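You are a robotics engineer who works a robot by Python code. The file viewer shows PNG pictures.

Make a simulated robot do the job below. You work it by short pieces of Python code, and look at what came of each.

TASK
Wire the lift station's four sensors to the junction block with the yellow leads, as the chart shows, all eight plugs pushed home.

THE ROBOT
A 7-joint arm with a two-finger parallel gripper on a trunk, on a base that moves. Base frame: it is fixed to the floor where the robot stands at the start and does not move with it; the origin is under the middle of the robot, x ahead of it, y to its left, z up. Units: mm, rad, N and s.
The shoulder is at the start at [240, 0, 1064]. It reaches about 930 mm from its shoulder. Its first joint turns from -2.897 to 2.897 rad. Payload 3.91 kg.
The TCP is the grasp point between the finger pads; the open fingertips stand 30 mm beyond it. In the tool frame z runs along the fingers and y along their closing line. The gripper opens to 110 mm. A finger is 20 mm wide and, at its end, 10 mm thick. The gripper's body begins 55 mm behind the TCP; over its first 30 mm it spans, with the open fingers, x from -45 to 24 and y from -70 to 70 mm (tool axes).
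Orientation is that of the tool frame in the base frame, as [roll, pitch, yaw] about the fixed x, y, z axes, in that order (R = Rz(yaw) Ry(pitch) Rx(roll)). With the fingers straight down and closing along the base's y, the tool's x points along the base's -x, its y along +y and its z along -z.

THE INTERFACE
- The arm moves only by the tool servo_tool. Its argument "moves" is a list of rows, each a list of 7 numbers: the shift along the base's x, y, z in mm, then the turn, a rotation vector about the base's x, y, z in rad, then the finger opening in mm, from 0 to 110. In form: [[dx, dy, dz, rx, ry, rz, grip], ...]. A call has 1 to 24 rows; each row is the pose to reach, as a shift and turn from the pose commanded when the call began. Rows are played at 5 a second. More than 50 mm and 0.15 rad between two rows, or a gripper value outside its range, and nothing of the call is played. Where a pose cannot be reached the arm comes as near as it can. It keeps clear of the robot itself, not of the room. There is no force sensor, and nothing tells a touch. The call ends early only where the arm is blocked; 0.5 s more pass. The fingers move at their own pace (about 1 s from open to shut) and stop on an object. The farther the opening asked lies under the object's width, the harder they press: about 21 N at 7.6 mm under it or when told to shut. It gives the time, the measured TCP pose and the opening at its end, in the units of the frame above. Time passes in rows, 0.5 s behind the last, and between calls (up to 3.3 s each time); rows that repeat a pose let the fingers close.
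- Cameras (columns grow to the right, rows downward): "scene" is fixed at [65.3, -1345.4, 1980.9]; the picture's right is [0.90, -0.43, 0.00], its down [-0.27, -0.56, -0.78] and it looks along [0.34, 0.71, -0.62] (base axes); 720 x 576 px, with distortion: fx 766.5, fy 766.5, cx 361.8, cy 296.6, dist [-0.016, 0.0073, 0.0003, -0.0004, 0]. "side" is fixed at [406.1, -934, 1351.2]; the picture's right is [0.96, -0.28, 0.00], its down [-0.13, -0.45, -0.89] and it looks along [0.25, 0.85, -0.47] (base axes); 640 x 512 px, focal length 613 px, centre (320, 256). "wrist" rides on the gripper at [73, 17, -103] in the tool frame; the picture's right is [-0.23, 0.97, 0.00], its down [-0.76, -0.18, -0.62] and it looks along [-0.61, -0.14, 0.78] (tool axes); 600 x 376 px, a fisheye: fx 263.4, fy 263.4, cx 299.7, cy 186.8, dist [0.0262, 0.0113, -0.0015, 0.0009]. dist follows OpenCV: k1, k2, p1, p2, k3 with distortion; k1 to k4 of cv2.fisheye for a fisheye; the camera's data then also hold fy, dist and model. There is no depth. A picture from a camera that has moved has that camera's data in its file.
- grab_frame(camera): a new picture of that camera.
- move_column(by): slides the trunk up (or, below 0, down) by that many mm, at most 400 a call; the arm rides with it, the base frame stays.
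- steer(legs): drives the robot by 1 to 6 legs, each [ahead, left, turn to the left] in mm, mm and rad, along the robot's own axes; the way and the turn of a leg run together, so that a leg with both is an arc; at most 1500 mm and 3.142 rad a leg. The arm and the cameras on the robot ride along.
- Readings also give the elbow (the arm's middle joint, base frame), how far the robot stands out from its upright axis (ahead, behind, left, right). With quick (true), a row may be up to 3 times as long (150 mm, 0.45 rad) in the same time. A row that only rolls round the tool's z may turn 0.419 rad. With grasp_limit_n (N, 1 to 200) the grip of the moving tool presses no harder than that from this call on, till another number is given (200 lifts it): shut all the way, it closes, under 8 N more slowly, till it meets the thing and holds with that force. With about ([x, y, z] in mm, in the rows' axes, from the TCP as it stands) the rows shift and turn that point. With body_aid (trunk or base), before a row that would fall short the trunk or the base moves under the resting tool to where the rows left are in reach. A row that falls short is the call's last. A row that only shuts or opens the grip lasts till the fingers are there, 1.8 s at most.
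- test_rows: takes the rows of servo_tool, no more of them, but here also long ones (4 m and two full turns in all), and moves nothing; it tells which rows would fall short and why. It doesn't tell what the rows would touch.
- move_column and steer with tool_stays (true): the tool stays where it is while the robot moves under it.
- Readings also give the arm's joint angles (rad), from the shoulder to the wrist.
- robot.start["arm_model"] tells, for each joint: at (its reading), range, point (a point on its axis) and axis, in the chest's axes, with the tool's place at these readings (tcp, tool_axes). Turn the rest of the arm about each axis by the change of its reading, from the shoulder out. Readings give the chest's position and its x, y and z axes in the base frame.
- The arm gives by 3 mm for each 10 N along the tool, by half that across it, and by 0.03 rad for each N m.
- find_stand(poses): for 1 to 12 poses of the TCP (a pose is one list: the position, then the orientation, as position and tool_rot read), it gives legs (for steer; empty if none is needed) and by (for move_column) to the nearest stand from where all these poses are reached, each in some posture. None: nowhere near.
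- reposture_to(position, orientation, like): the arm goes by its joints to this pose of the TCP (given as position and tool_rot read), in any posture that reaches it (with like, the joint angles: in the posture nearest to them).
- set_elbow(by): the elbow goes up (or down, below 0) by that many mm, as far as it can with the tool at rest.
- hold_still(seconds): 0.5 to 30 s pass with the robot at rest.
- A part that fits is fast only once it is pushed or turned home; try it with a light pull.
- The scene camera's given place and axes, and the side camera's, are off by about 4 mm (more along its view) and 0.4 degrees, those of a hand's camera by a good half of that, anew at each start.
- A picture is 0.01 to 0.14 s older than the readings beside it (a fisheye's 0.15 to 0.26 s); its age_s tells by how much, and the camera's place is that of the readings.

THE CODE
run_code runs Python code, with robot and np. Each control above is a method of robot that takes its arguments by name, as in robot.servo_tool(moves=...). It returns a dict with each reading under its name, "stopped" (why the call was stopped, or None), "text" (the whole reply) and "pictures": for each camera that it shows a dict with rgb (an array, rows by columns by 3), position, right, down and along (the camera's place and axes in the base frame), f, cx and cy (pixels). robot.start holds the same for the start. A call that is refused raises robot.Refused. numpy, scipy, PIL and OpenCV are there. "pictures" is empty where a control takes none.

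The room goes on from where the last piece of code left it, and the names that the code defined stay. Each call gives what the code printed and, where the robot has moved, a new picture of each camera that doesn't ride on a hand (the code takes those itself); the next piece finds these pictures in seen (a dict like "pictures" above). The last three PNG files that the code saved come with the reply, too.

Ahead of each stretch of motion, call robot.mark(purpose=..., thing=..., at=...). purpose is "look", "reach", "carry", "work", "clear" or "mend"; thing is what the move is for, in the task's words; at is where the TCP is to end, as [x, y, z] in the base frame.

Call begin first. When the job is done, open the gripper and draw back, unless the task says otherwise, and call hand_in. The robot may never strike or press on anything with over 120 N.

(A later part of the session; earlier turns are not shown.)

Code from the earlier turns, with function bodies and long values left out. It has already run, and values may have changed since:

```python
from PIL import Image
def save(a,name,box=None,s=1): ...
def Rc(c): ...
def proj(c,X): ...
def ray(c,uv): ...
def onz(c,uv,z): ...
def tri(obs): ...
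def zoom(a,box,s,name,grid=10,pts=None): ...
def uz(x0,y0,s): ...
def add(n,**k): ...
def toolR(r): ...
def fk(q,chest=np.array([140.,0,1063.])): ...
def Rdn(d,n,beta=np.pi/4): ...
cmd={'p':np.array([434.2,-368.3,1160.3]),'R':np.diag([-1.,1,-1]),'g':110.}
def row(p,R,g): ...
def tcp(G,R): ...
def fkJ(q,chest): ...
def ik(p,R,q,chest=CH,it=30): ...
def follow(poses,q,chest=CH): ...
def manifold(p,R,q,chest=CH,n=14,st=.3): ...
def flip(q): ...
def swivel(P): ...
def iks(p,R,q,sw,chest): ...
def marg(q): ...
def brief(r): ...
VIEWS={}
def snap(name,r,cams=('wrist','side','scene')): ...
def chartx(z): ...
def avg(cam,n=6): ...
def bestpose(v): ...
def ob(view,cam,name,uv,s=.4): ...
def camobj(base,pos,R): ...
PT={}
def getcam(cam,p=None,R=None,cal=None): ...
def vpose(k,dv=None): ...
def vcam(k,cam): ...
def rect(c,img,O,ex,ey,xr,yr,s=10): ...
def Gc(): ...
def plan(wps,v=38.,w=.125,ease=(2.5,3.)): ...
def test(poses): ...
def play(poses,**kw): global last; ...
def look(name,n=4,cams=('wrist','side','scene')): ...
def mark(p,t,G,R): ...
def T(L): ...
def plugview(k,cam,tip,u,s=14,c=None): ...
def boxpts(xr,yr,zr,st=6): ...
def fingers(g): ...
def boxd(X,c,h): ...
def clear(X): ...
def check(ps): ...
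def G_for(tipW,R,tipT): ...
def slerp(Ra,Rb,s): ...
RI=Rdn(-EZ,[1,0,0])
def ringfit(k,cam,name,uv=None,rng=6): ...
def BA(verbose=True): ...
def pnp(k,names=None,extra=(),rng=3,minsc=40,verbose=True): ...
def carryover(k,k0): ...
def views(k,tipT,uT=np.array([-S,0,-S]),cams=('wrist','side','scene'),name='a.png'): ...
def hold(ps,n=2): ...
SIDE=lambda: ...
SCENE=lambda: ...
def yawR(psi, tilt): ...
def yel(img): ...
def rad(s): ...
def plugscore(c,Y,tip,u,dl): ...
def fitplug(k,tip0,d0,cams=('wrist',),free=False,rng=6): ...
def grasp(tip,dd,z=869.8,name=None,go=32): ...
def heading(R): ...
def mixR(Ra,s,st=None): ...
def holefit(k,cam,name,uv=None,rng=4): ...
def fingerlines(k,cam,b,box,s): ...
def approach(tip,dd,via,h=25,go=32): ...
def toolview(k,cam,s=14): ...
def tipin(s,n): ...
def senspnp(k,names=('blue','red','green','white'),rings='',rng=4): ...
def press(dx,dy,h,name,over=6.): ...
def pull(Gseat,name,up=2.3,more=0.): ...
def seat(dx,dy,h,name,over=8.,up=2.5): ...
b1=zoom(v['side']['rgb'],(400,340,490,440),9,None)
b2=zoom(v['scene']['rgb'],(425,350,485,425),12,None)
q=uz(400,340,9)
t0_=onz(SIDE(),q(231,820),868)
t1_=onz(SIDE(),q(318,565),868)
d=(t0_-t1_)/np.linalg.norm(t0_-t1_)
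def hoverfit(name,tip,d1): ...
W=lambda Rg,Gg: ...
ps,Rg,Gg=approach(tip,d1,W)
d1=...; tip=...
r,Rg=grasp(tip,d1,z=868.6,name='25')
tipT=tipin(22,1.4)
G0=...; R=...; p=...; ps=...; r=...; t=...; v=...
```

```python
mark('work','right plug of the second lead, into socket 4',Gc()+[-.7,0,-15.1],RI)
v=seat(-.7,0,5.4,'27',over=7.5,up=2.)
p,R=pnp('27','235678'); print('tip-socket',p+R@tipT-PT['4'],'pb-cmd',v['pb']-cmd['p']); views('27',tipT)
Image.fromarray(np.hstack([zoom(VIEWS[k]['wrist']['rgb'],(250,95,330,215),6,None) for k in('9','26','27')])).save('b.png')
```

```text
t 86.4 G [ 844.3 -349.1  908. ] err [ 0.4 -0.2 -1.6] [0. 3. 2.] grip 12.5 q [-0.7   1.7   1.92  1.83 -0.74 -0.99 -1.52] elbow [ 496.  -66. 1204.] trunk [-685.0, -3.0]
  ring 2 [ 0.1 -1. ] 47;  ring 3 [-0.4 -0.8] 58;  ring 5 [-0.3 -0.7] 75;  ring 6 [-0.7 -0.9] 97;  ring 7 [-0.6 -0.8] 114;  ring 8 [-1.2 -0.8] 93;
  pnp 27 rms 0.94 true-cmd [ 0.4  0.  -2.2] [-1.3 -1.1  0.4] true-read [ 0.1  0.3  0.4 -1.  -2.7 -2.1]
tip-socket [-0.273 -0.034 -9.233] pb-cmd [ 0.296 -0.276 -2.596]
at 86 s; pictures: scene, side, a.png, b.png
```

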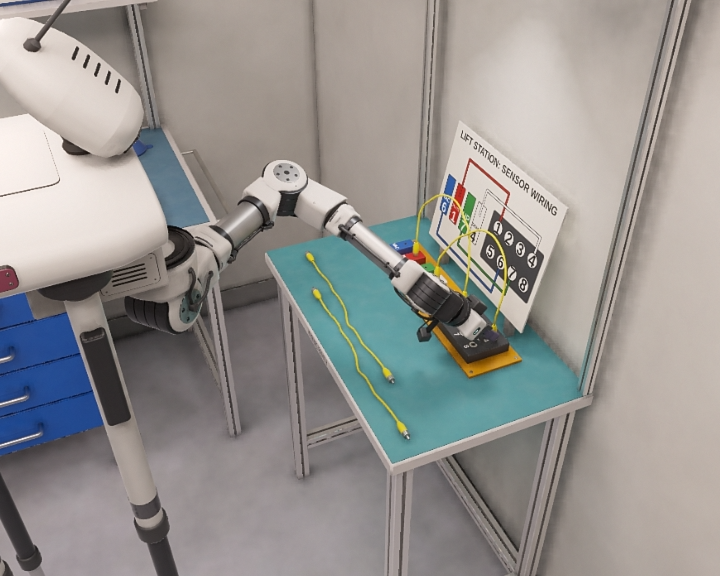

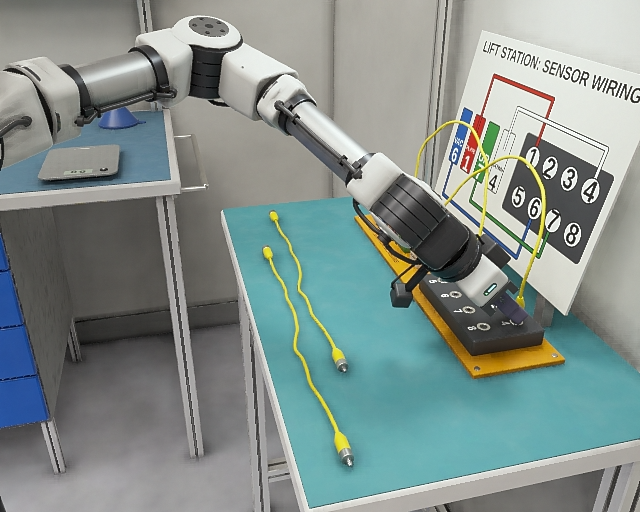

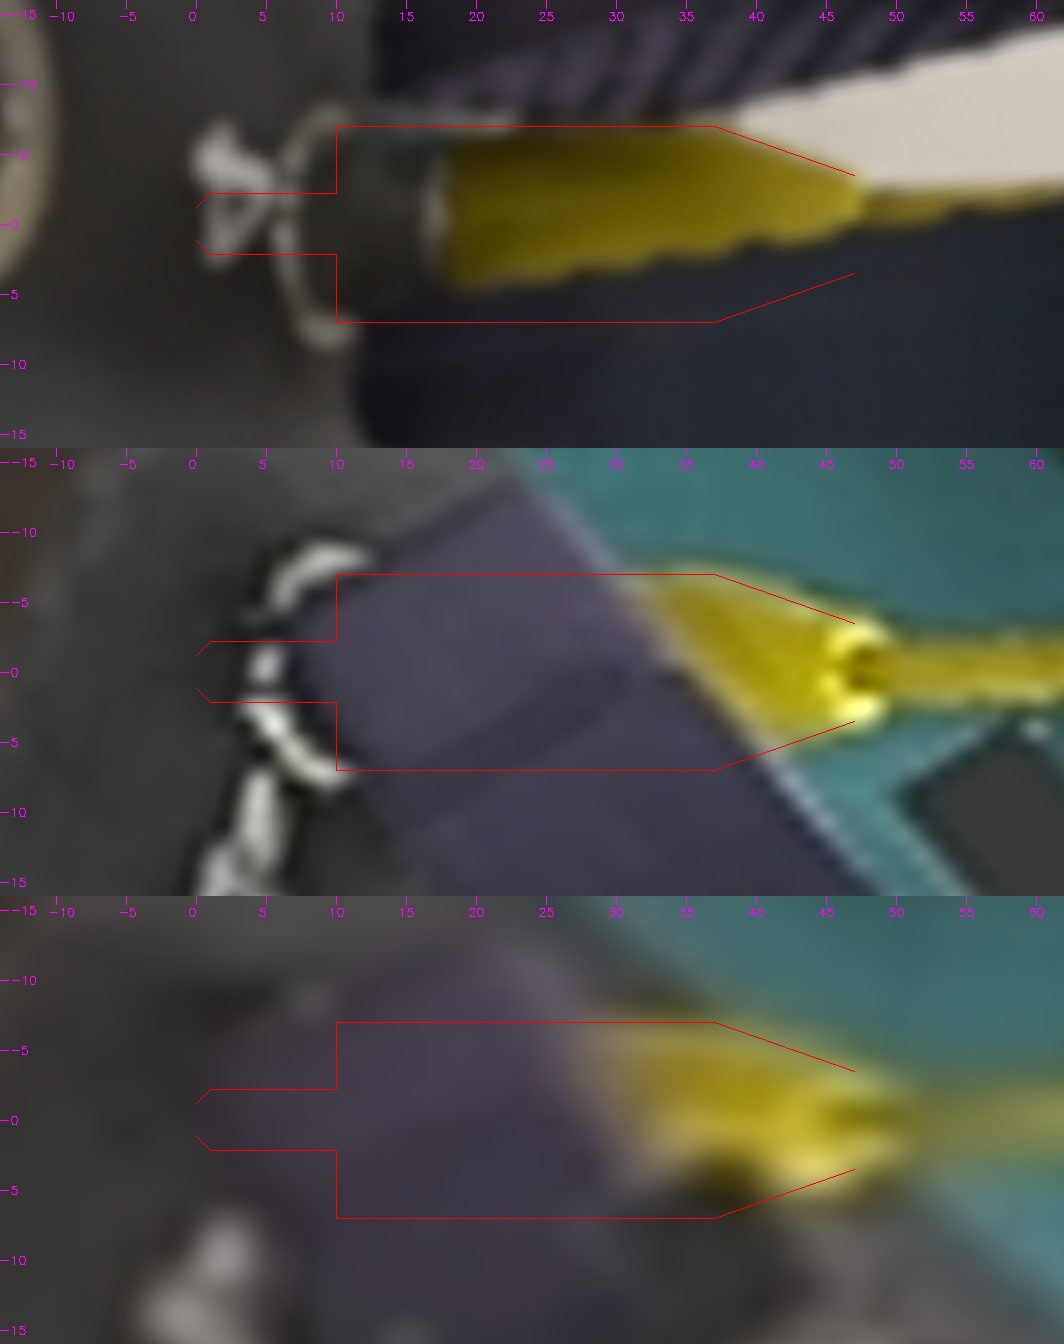

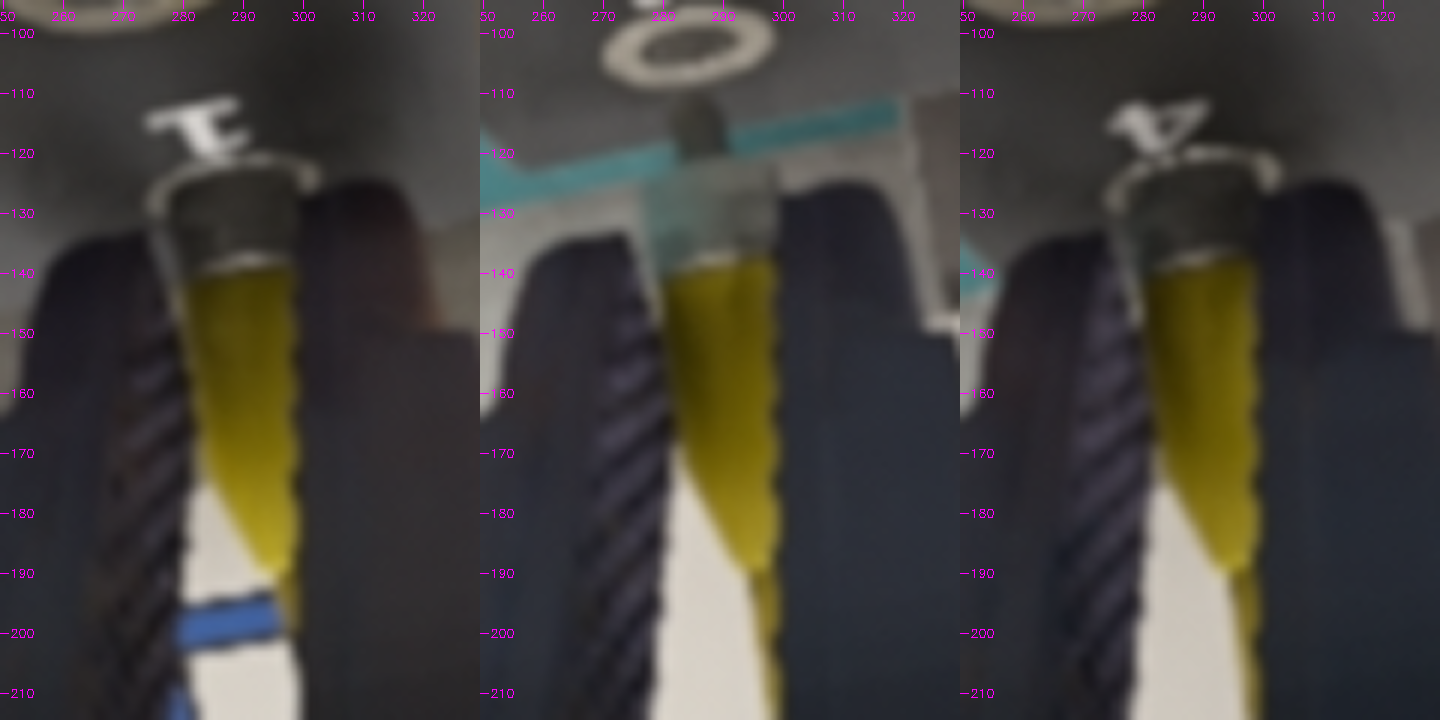

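```python
STAND=['1','red','white','4']
tip,d1=fitplug('27',PT['BR_tip'],[0,-1,0],('side','scene')); tip=PT['BR_tip'].copy(); d1=PT['BR_tip']-PT['BR_tail']; d1[2]=0; d1/=np.linalg.norm(d1); print(tip,d1)
G0=Gc()
W=lambda Rg,Gg:[(G0+[-30,0,22],RI,32,16),((715,-345,965),mixR(Rg,.55),32)]
ps,Rg,Gg=approach(tip,d1,W); print(len(ps)); check(ps); t=test(ps); print(t)
G7=G_for(PT['7']+[0,0,6],RI,tipT)
print(T([(G0+[-30,0,22],RI),((715,-345,965),mixR(Rg,.55)),(Gg+[0,0,50],Rg),(Gg,Rg),(Gg+[10,10,60],mixR(Rg,.15)),((710,-315,965),mixR(Rg,.6)),(G7,RI)]))
if 'every' in t:
    mark('clear','right plug of the second lead',G0+[-30,0,22],RI)
    r=play([(cmd['p'],cmd['R'],32)])
    mark('reach','right plug of the third yellow lead',Gg,Rg)
    r=play(ps); tip,d1=hoverfit('28',tip,d1)
```

```text
plug tip [ 605.4 -355.6  868. ] heading -90.7 pitch 0.0 score 44
[ 605.247 -354.333  868.091] [-0.035 -0.999  0.   ]
26
   fing {'table': 27.2, 'block': 11.2, 'sens': 180.0, 'chart': 50.3, 'plugs': 8.8}
   body {'table': 62.6, 'block': 61.8, 'sens': 148.5, 'chart': 100.9, 'plugs': 70.4}
   cam {'table': 55.8, 'block': 78.6, 'sens': 194.6, 'chart': 186.9, 'plugs': 125.6}
every row is in reach
every row is in reach
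t 87.3 G [ 844.3 -349.1  908. ] err [ 1.  -0.4  1.1] [0. 3. 2.] grip 31.3 q [-0.7   1.7   1.92  1.83 -0.75 -0.99 -1.52] elbow [ 498.  -66. 1205.] trunk [-685.0, -3.0]
t 92.8 G [ 606.2 -328.3  894.8] err [-0.  -1.4  1. ] [-1.  3. -2.] grip 31.3 q [-1.31  1.32  1.71  2.03 -1.94 -1.09 -2.11] elbow [ 324.   58. 1072.] trunk [-685.0, -3.0]
plug tip [ 605.4 -354.7  868. ] heading -92.2 pitch 0.0 score 98
at 93 s; pictures: scene, side, a.png, b.png
```

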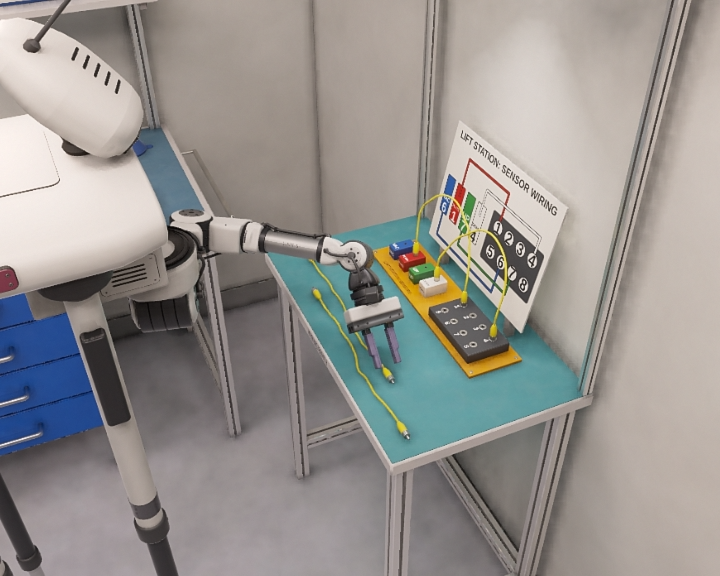

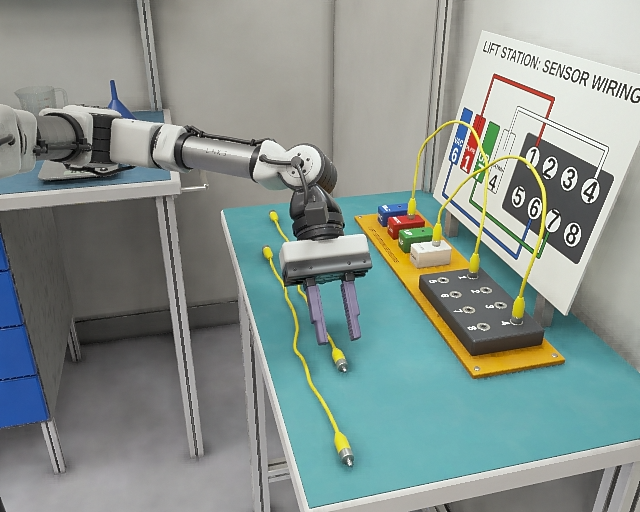

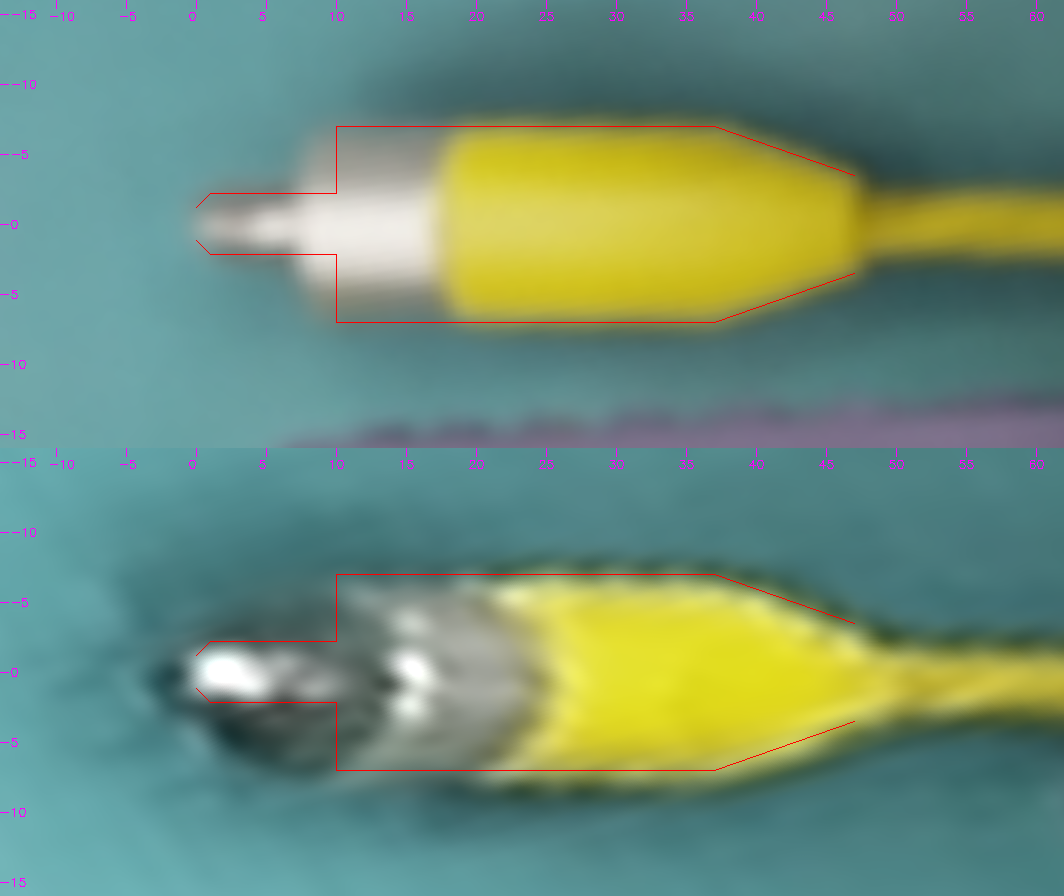

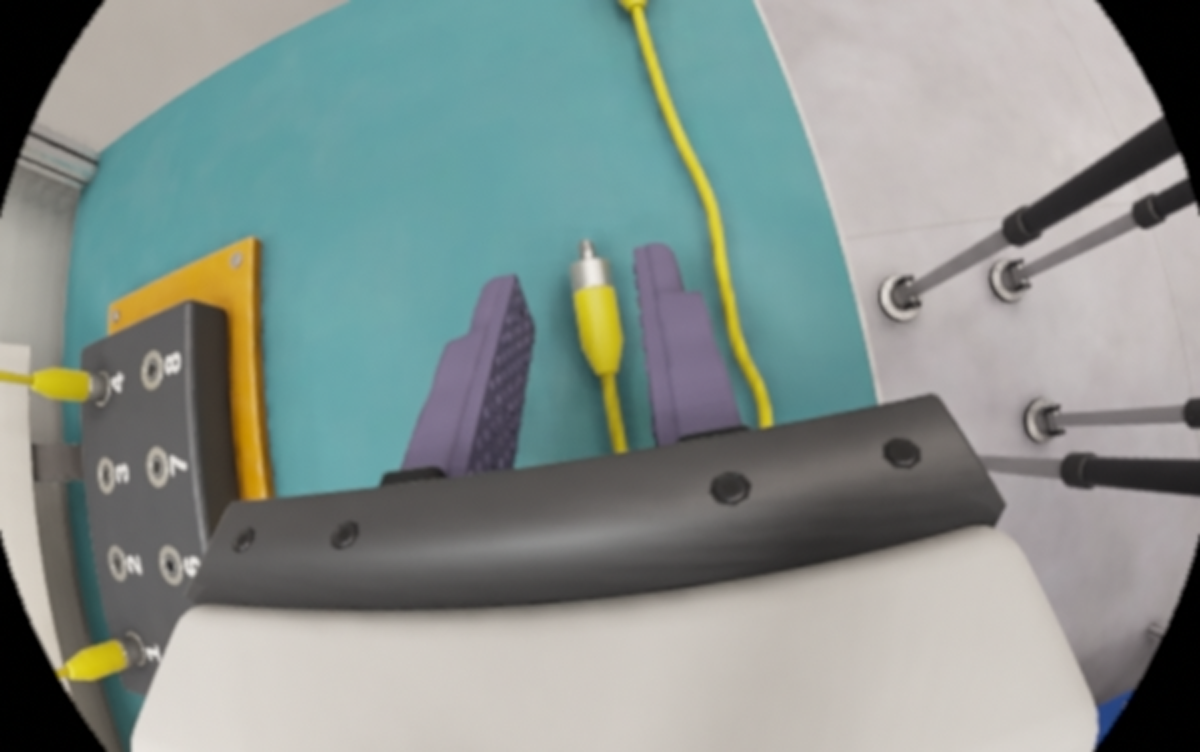

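```python
r,Rg=grasp(tip,d1,z=868.5,name='29')
tipT=tipin(22,1.4)
if 10.5<r['grip_width']<14:
    Gh=G_for(PT['7']+[0,0,6],RI,tipT); G0=Gc()
    ps=hold(plan([(G0+[0,0,14],Rg,0,7),(G0+[16,10,58],mixR(Rg,.12,.16),0,25),((712,-305,962),mixR(Rg,.58,.62),0,30),(Gh+[-9,0,22],mixR(Rg,.98,.98),0,25),(Gh,RI,0,11)],w=.14,ease=(1.5,3)))
    print(len(ps)); check(ps); t=test(ps); print(t)
    if 'every' in t:
        mark('carry','right plug of the third lead, to socket 7',Gh+[0,0,-16],RI)
        r=play(ps); v=look('30'); save(v['wrist']['rgb'],'b.png',s=2.5)
        p,R=pnp('30','25678'); print('tip-socket',p+R@tipT-PT['7']); views('30',tipT); Image.fromarray(toolview('30','side')).save('c.png')
```

```text
fing {'table': 0.9, 'block': 131.2, 'sens': 206.1, 'chart': 250.6, 'plugs': 200.8}
   body {'table': 36.3, 'block': 93.8, 'sens': 141.6, 'chart': 214.0, 'plugs': 162.6}
   cam {'table': 133.2, 'block': 194.3, 'sens': 263.1, 'chart': 304.7, 'plugs': 246.4}
t 94.9 G [ 606.2 -333.7  868.5] err [-1.2 -1.3 -0. ] [ 0.  3. -4.] grip 12.6 q [-1.3   1.28  1.75  2.   -1.9  -1.07 -2.08] elbow [ 326.   49. 1059.] trunk [-685.0, -3.0]
24
   fing {'table': 2.5, 'block': 20.9, 'sens': 150.9, 'chart': 94.9, 'plugs': 39.1}
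   body {'table': 37.8, 'block': 86.2, 'sens': 141.3, 'chart': 145.2, 'plugs': 106.8}
   cam {'table': 65.5, 'block': 118.4, 'sens': 187.1, 'chart': 231.2, 'plugs': 173.0}
every row is in reach
t 99.8 G [ 798.3 -305.5  921. ] err [-1.7 -0.5 -1. ] [-3. -2. -2.] grip 12.6 q [-0.88  1.73  1.9   2.03 -0.72 -1.   -1.53] elbow [ 453.  -15. 1214.] trunk [-685.0, -3.0]
  ring 2 [ 0.7 -1.9] 44;  ring 5 [ 1.3 -2.3] 75;  ring 6 [ 0.9 -2.4] 92;  ring 7 [ 0.3 -2.1] 95;  ring 8 [-0. -2.] 74;
  pnp 30 rms 0.27 true-cmd [-0.8 -0.9 -0.8] [-2.2 -5.6 -1.6] true-read [ 1.3 -0.6  0.7  0.3 -2.9 -1.6]
tip-socket [-0.535 -1.03   5.315]
at 100 s; pictures: scene, side, b.png, a.png, c.png
```

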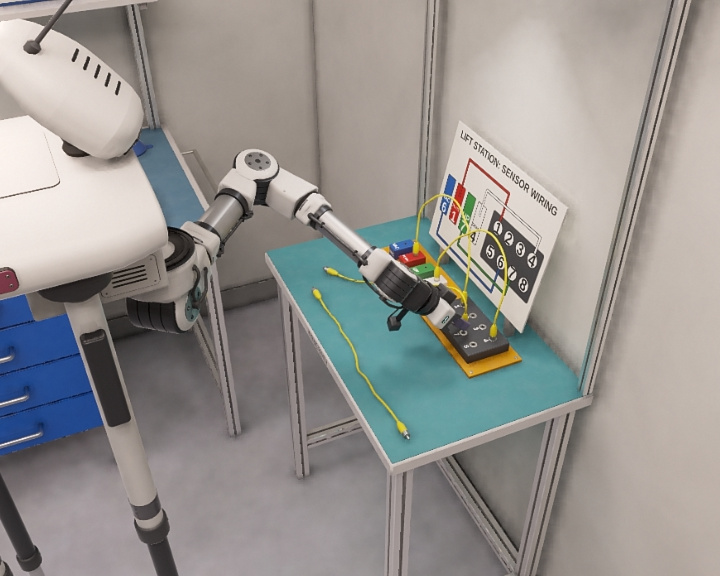

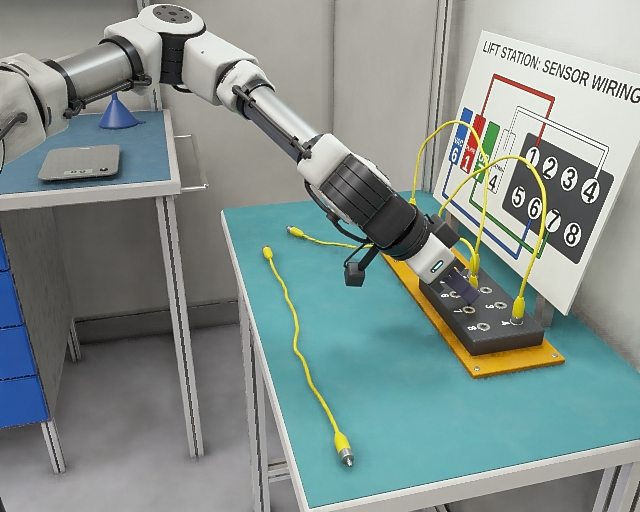

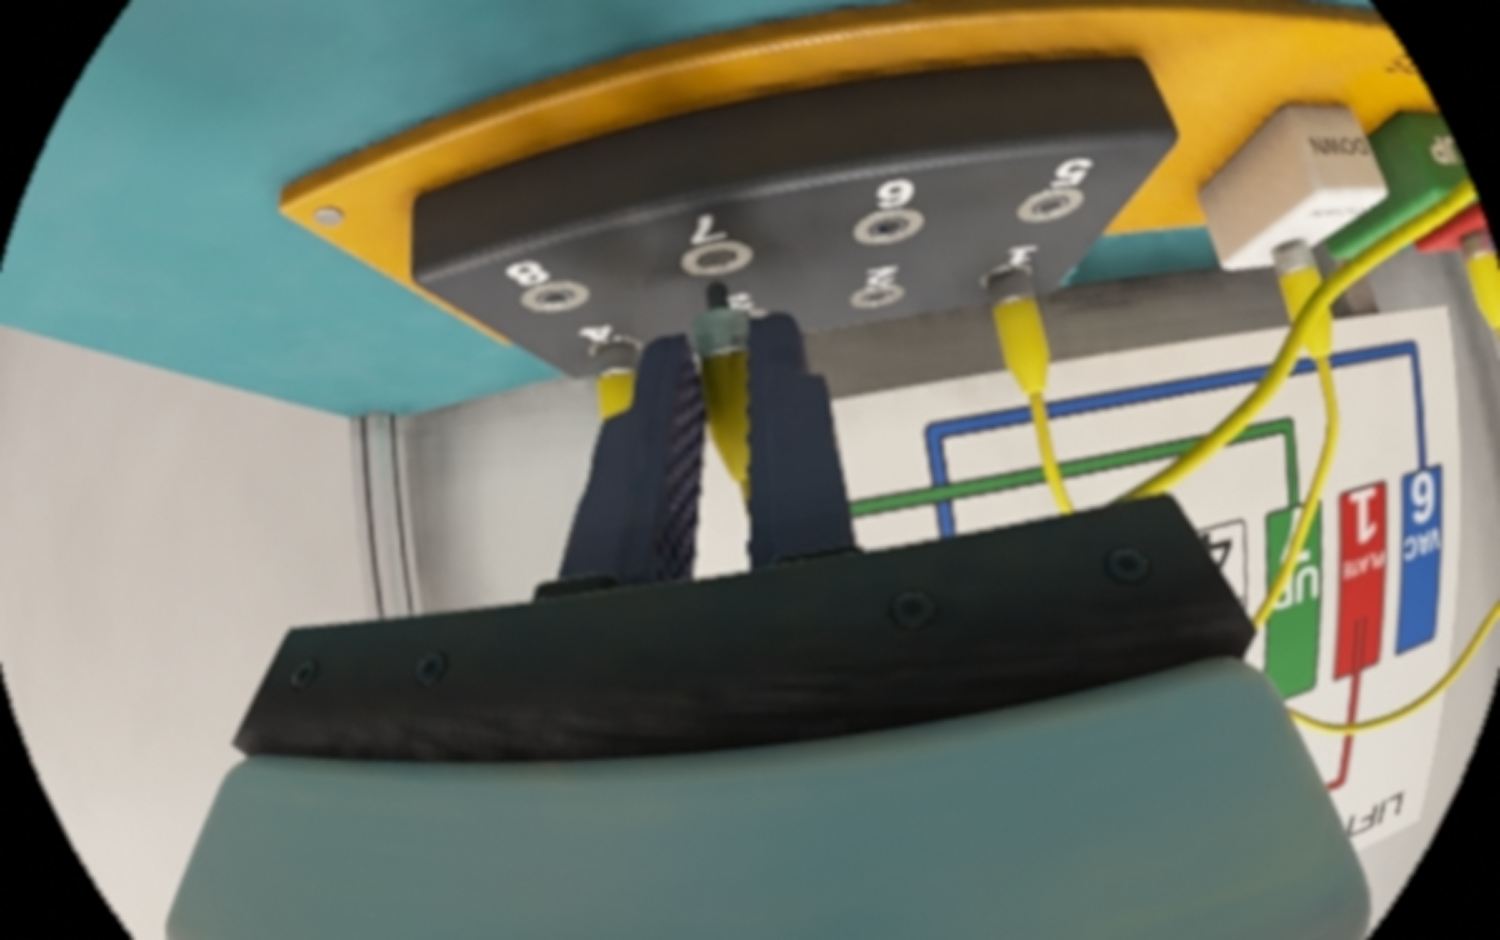

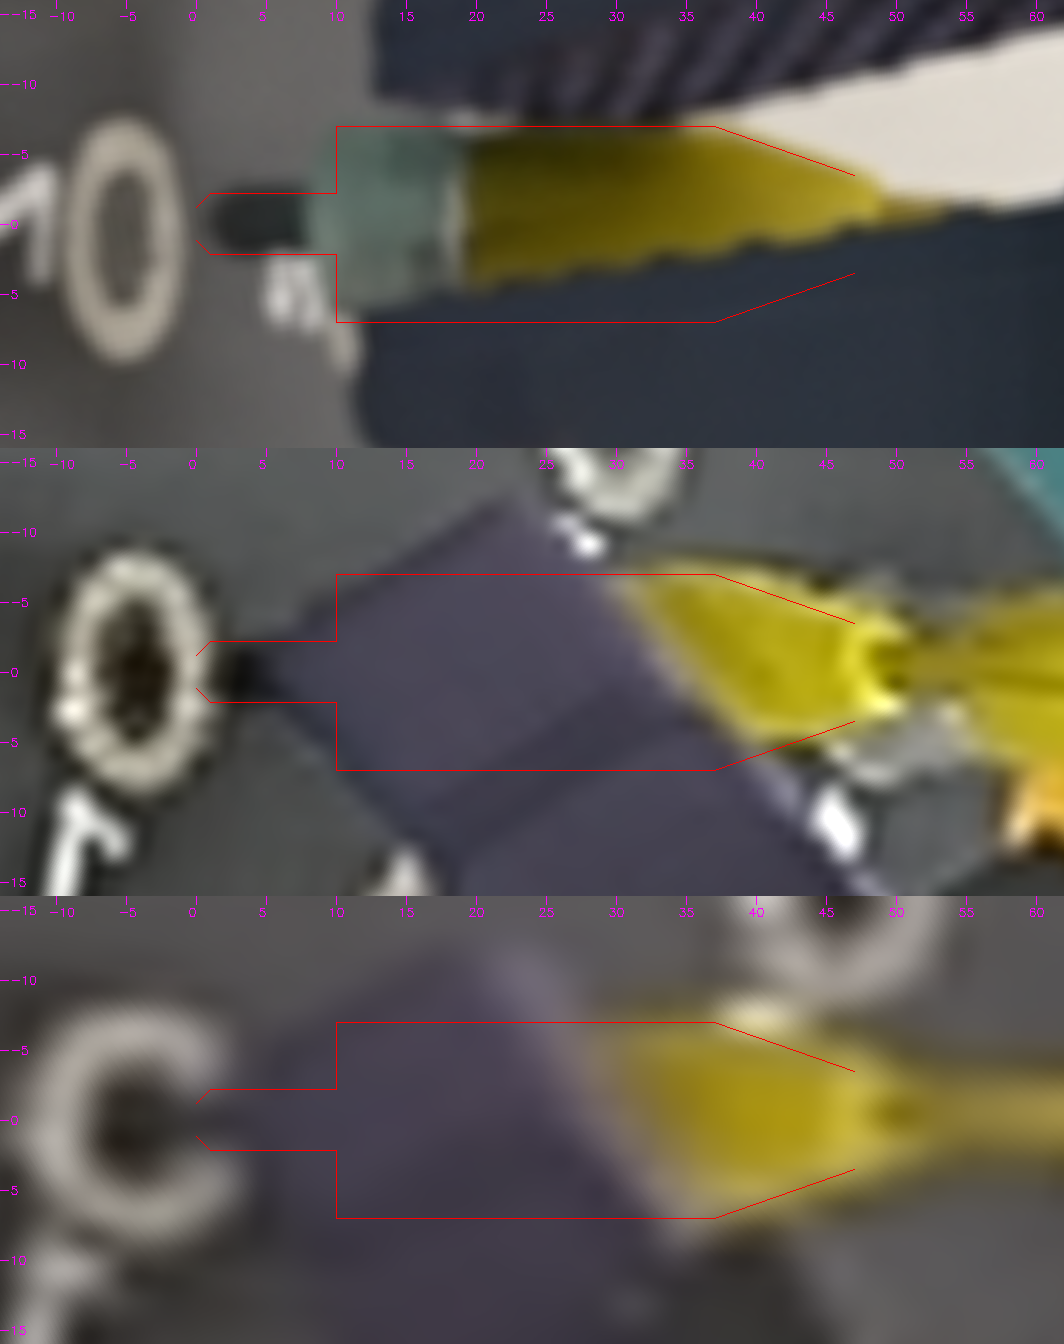

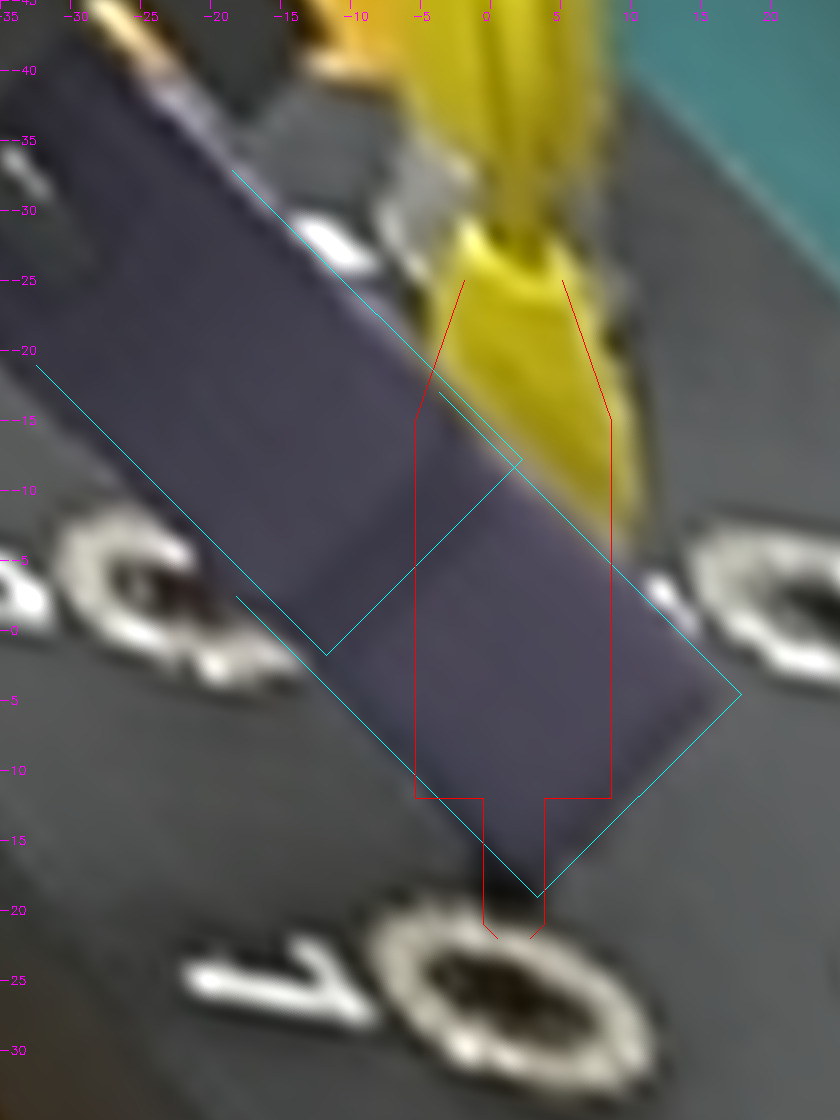

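```python
tipT=tipin(21,1.6)
mark('work','right plug of the third lead, into socket 7',Gc()+[.3,1.2,-16],RI)
v=seat(.3,1.2,6.3,'31',over=7.5,up=2.4)
p,R=pnp('31','2568'); print('tip-socket',p+R@tipT-PT['7'],'pb-cmd',v['pb']-cmd['p']); views('31',tipT)
Image.fromarray(np.hstack([zoom(VIEWS[k]['wrist']['rgb'],(250,95,330,215),6,None) for k in('27','30','31')])).save('b.png')
b1=zoom(v['side']['rgb'],(275,210,365,260),14,None); b2=zoom(v['scene']['rgb'],(310,250,380,295),18,None)
Image.fromarray(np.vstack([b1,b2])).save('c.png')
```

```text
t 103.1 G [ 798.6 -304.3  907.4] err [ 0.5  0.2 -1.8] [-5.  3. -0.] grip 12.6 q [-0.87  1.7   1.92  2.01 -0.68 -0.99 -1.54] elbow [ 460.  -16. 1206.] trunk [-685.0, -3.0]
  ring 2 [0.6 0. ] 29;  ring 5 [1.7 0. ] 56;  ring 6 [1.3 0. ] 68;  ring 8 [0.5 0.2] 58;
  pnp 31 rms 0.18 true-cmd [ 0.5 -0.8 -3. ] [-5.5  2.7 -3.4] true-read [ 0.8 -0.5 -0.5 -0.5 -0.1 -2.6]
tip-socket [ 0.871  0.103 -9.65 ] pb-cmd [-0.298 -0.238 -2.493]
at 103 s; pictures: scene, side, a.png, b.png, c.png
```

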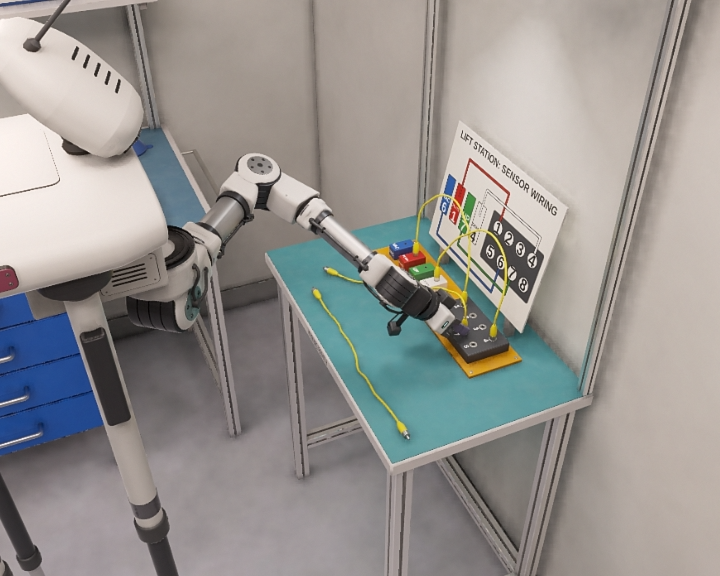

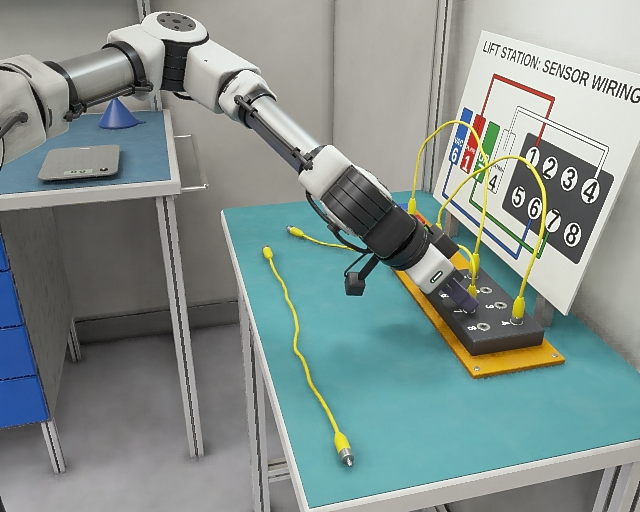

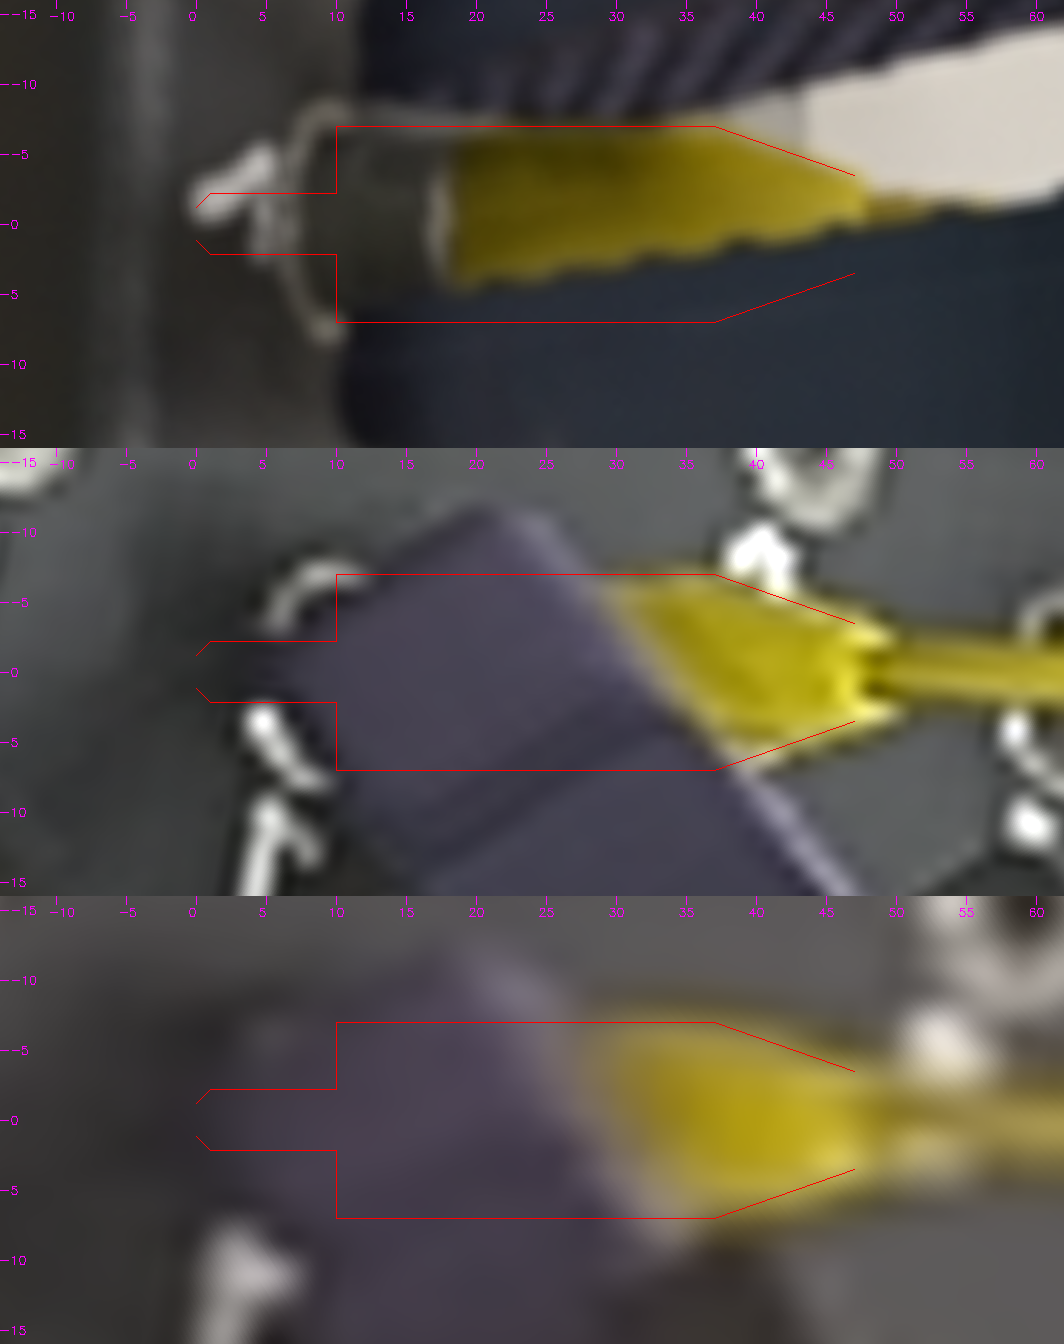

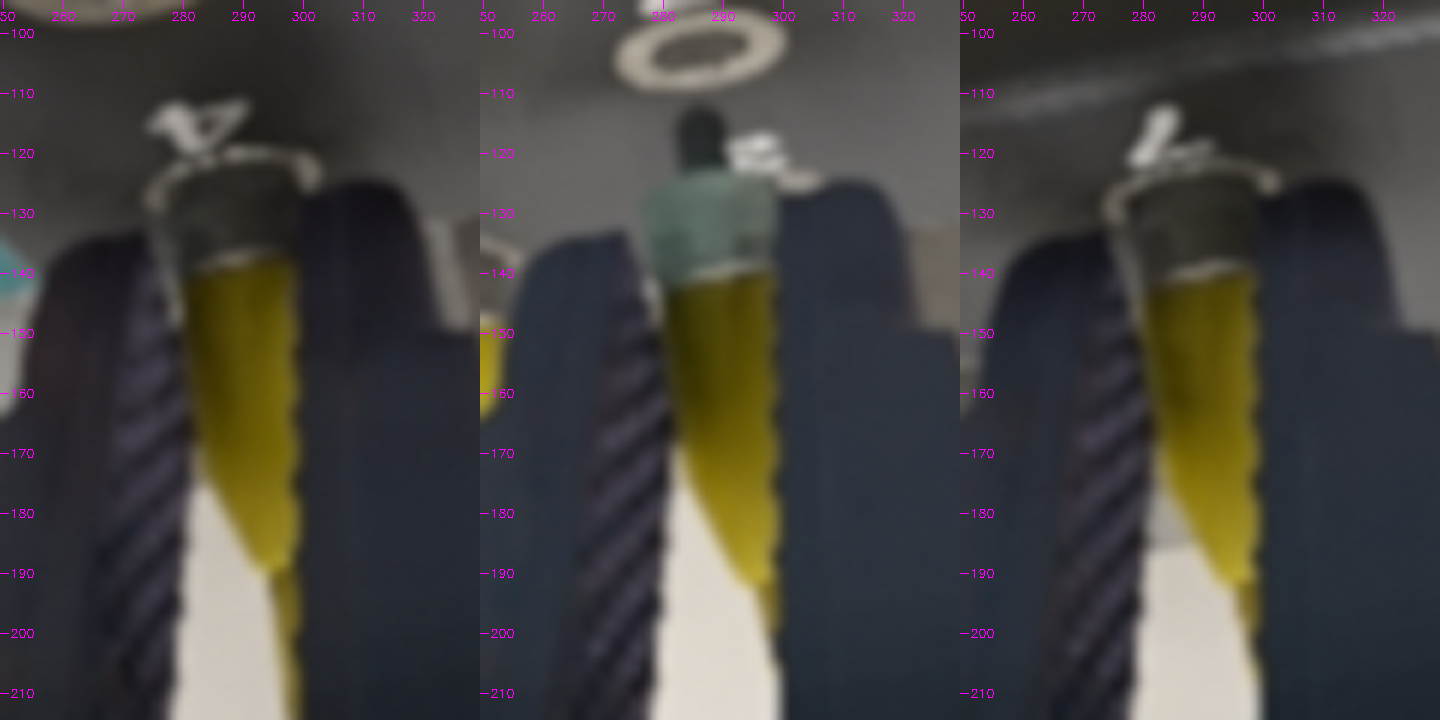

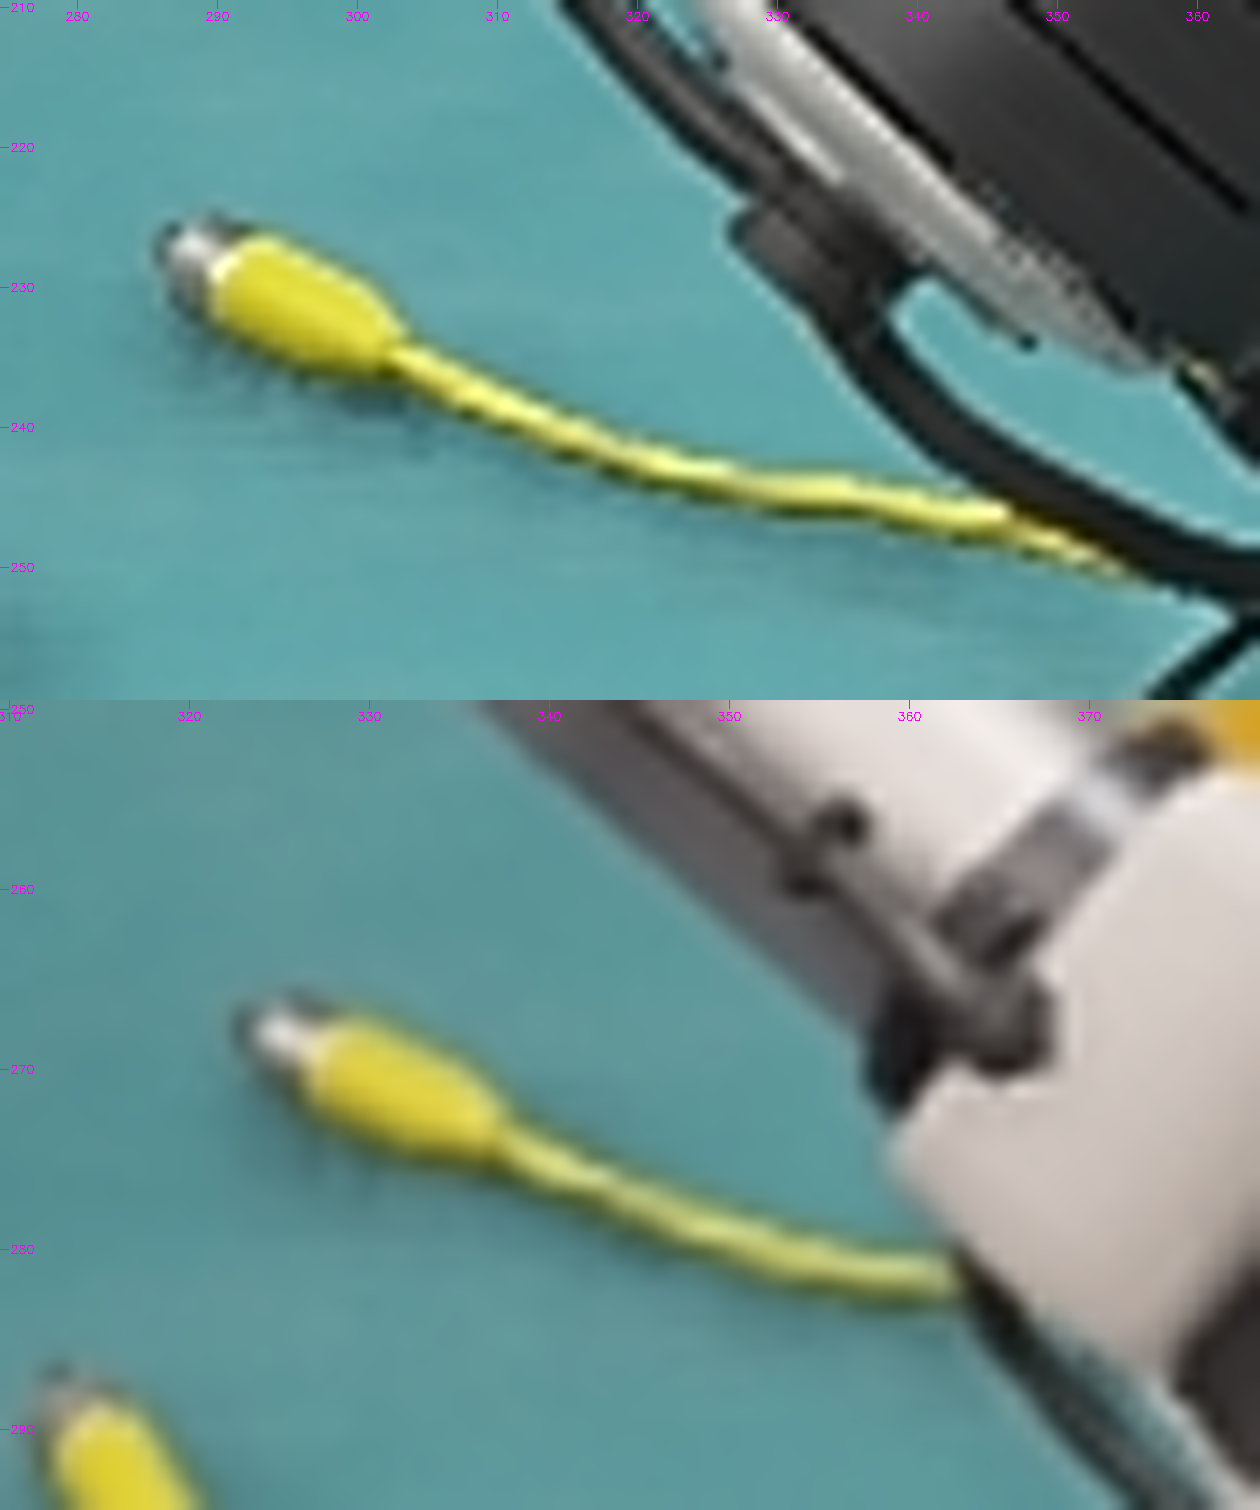

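```python
STAND=['1','red','white','4','7']
q=uz(275,210,14); t0_=onz(SIDE(),q(160,243),868); t1_=onz(SIDE(),q(400,350),868); d=(t0_-t1_)/np.linalg.norm(t0_-t1_); print(t0_,t1_)
tip,d1=fitplug('31',t1_+d*47,d,('side','scene')); tip=tip+[1.8,3,0]
G0=Gc()
W=lambda Rg,Gg:[(G0+[-30,0,22],RI,32,16),((705,-255,975),mixR(Rg,.88,.8),32),((668,-85,975),mixR(Rg,.35,.38),32)]
ps,Rg,Gg=approach(tip,d1,W); print(len(ps)); check(ps); t=test(ps); print(t); check([(tcp(Gg,Rg),Rg,32)])
if 'every' in t:
    mark('clear','right plug of the third lead',G0+[-30,0,22],RI)
    r=play([(cmd['p'],cmd['R'],32)])
    mark('reach','left plug of the third yellow lead',Gg,Rg)
    r=play(ps); tip,d1=hoverfit('32',tip,d1)
```

```text
[632.874  77.704 868.   ] [655.122  37.269 868.   ]
plug tip [631.7  78.1 868. ] heading 118.9 pitch 0.0 score 35
24
   fing {'table': 27.2, 'block': 9.4, 'sens': 108.6, 'chart': 94.7, 'plugs': 7.7}
   body {'table': 62.6, 'block': 78.5, 'sens': 57.7, 'chart': 140.5, 'plugs': 67.5}
   cam {'table': 54.0, 'block': 114.6, 'sens': 158.4, 'chart': 214.6, 'plugs': 123.1}
every row is in reach
   fing {'table': 2.2, 'block': 224.7, 'sens': 102.7, 'chart': 202.3, 'plugs': 131.9}
   body {'table': 37.6, 'block': 146.5, 'sens': 48.5, 'chart': 137.9, 'plugs': 66.1}
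   cam {'table': 134.5, 'block': 257.0, 'sens': 142.2, 'chart': 212.0, 'plugs': 151.5}
t 103.9 G [ 798.6 -304.3  907.4] err [-0.  -0.1 -0.5] [ 3. -1. -0.] grip 31.6 q [-0.87  1.7   1.92  2.01 -0.68 -1.   -1.54] elbow [ 457.  -19. 1207.] trunk [-685.0, -3.0]
t 108.8 G [646.1  58.4 894.8] err [-2.3  1.3  0.2] [-1.  1.  1.] grip 31.6 q [-0.96  1.82  2.15  1.53 -1.44 -1.67  0.56] elbow [ 424.    4. 1237.] trunk [-685.0, -3.0]
plug tip [633.9  81.2 868. ] heading 116.2 pitch 0.0 score 77
at 109 s; pictures: scene, side, a.png, b.png
```

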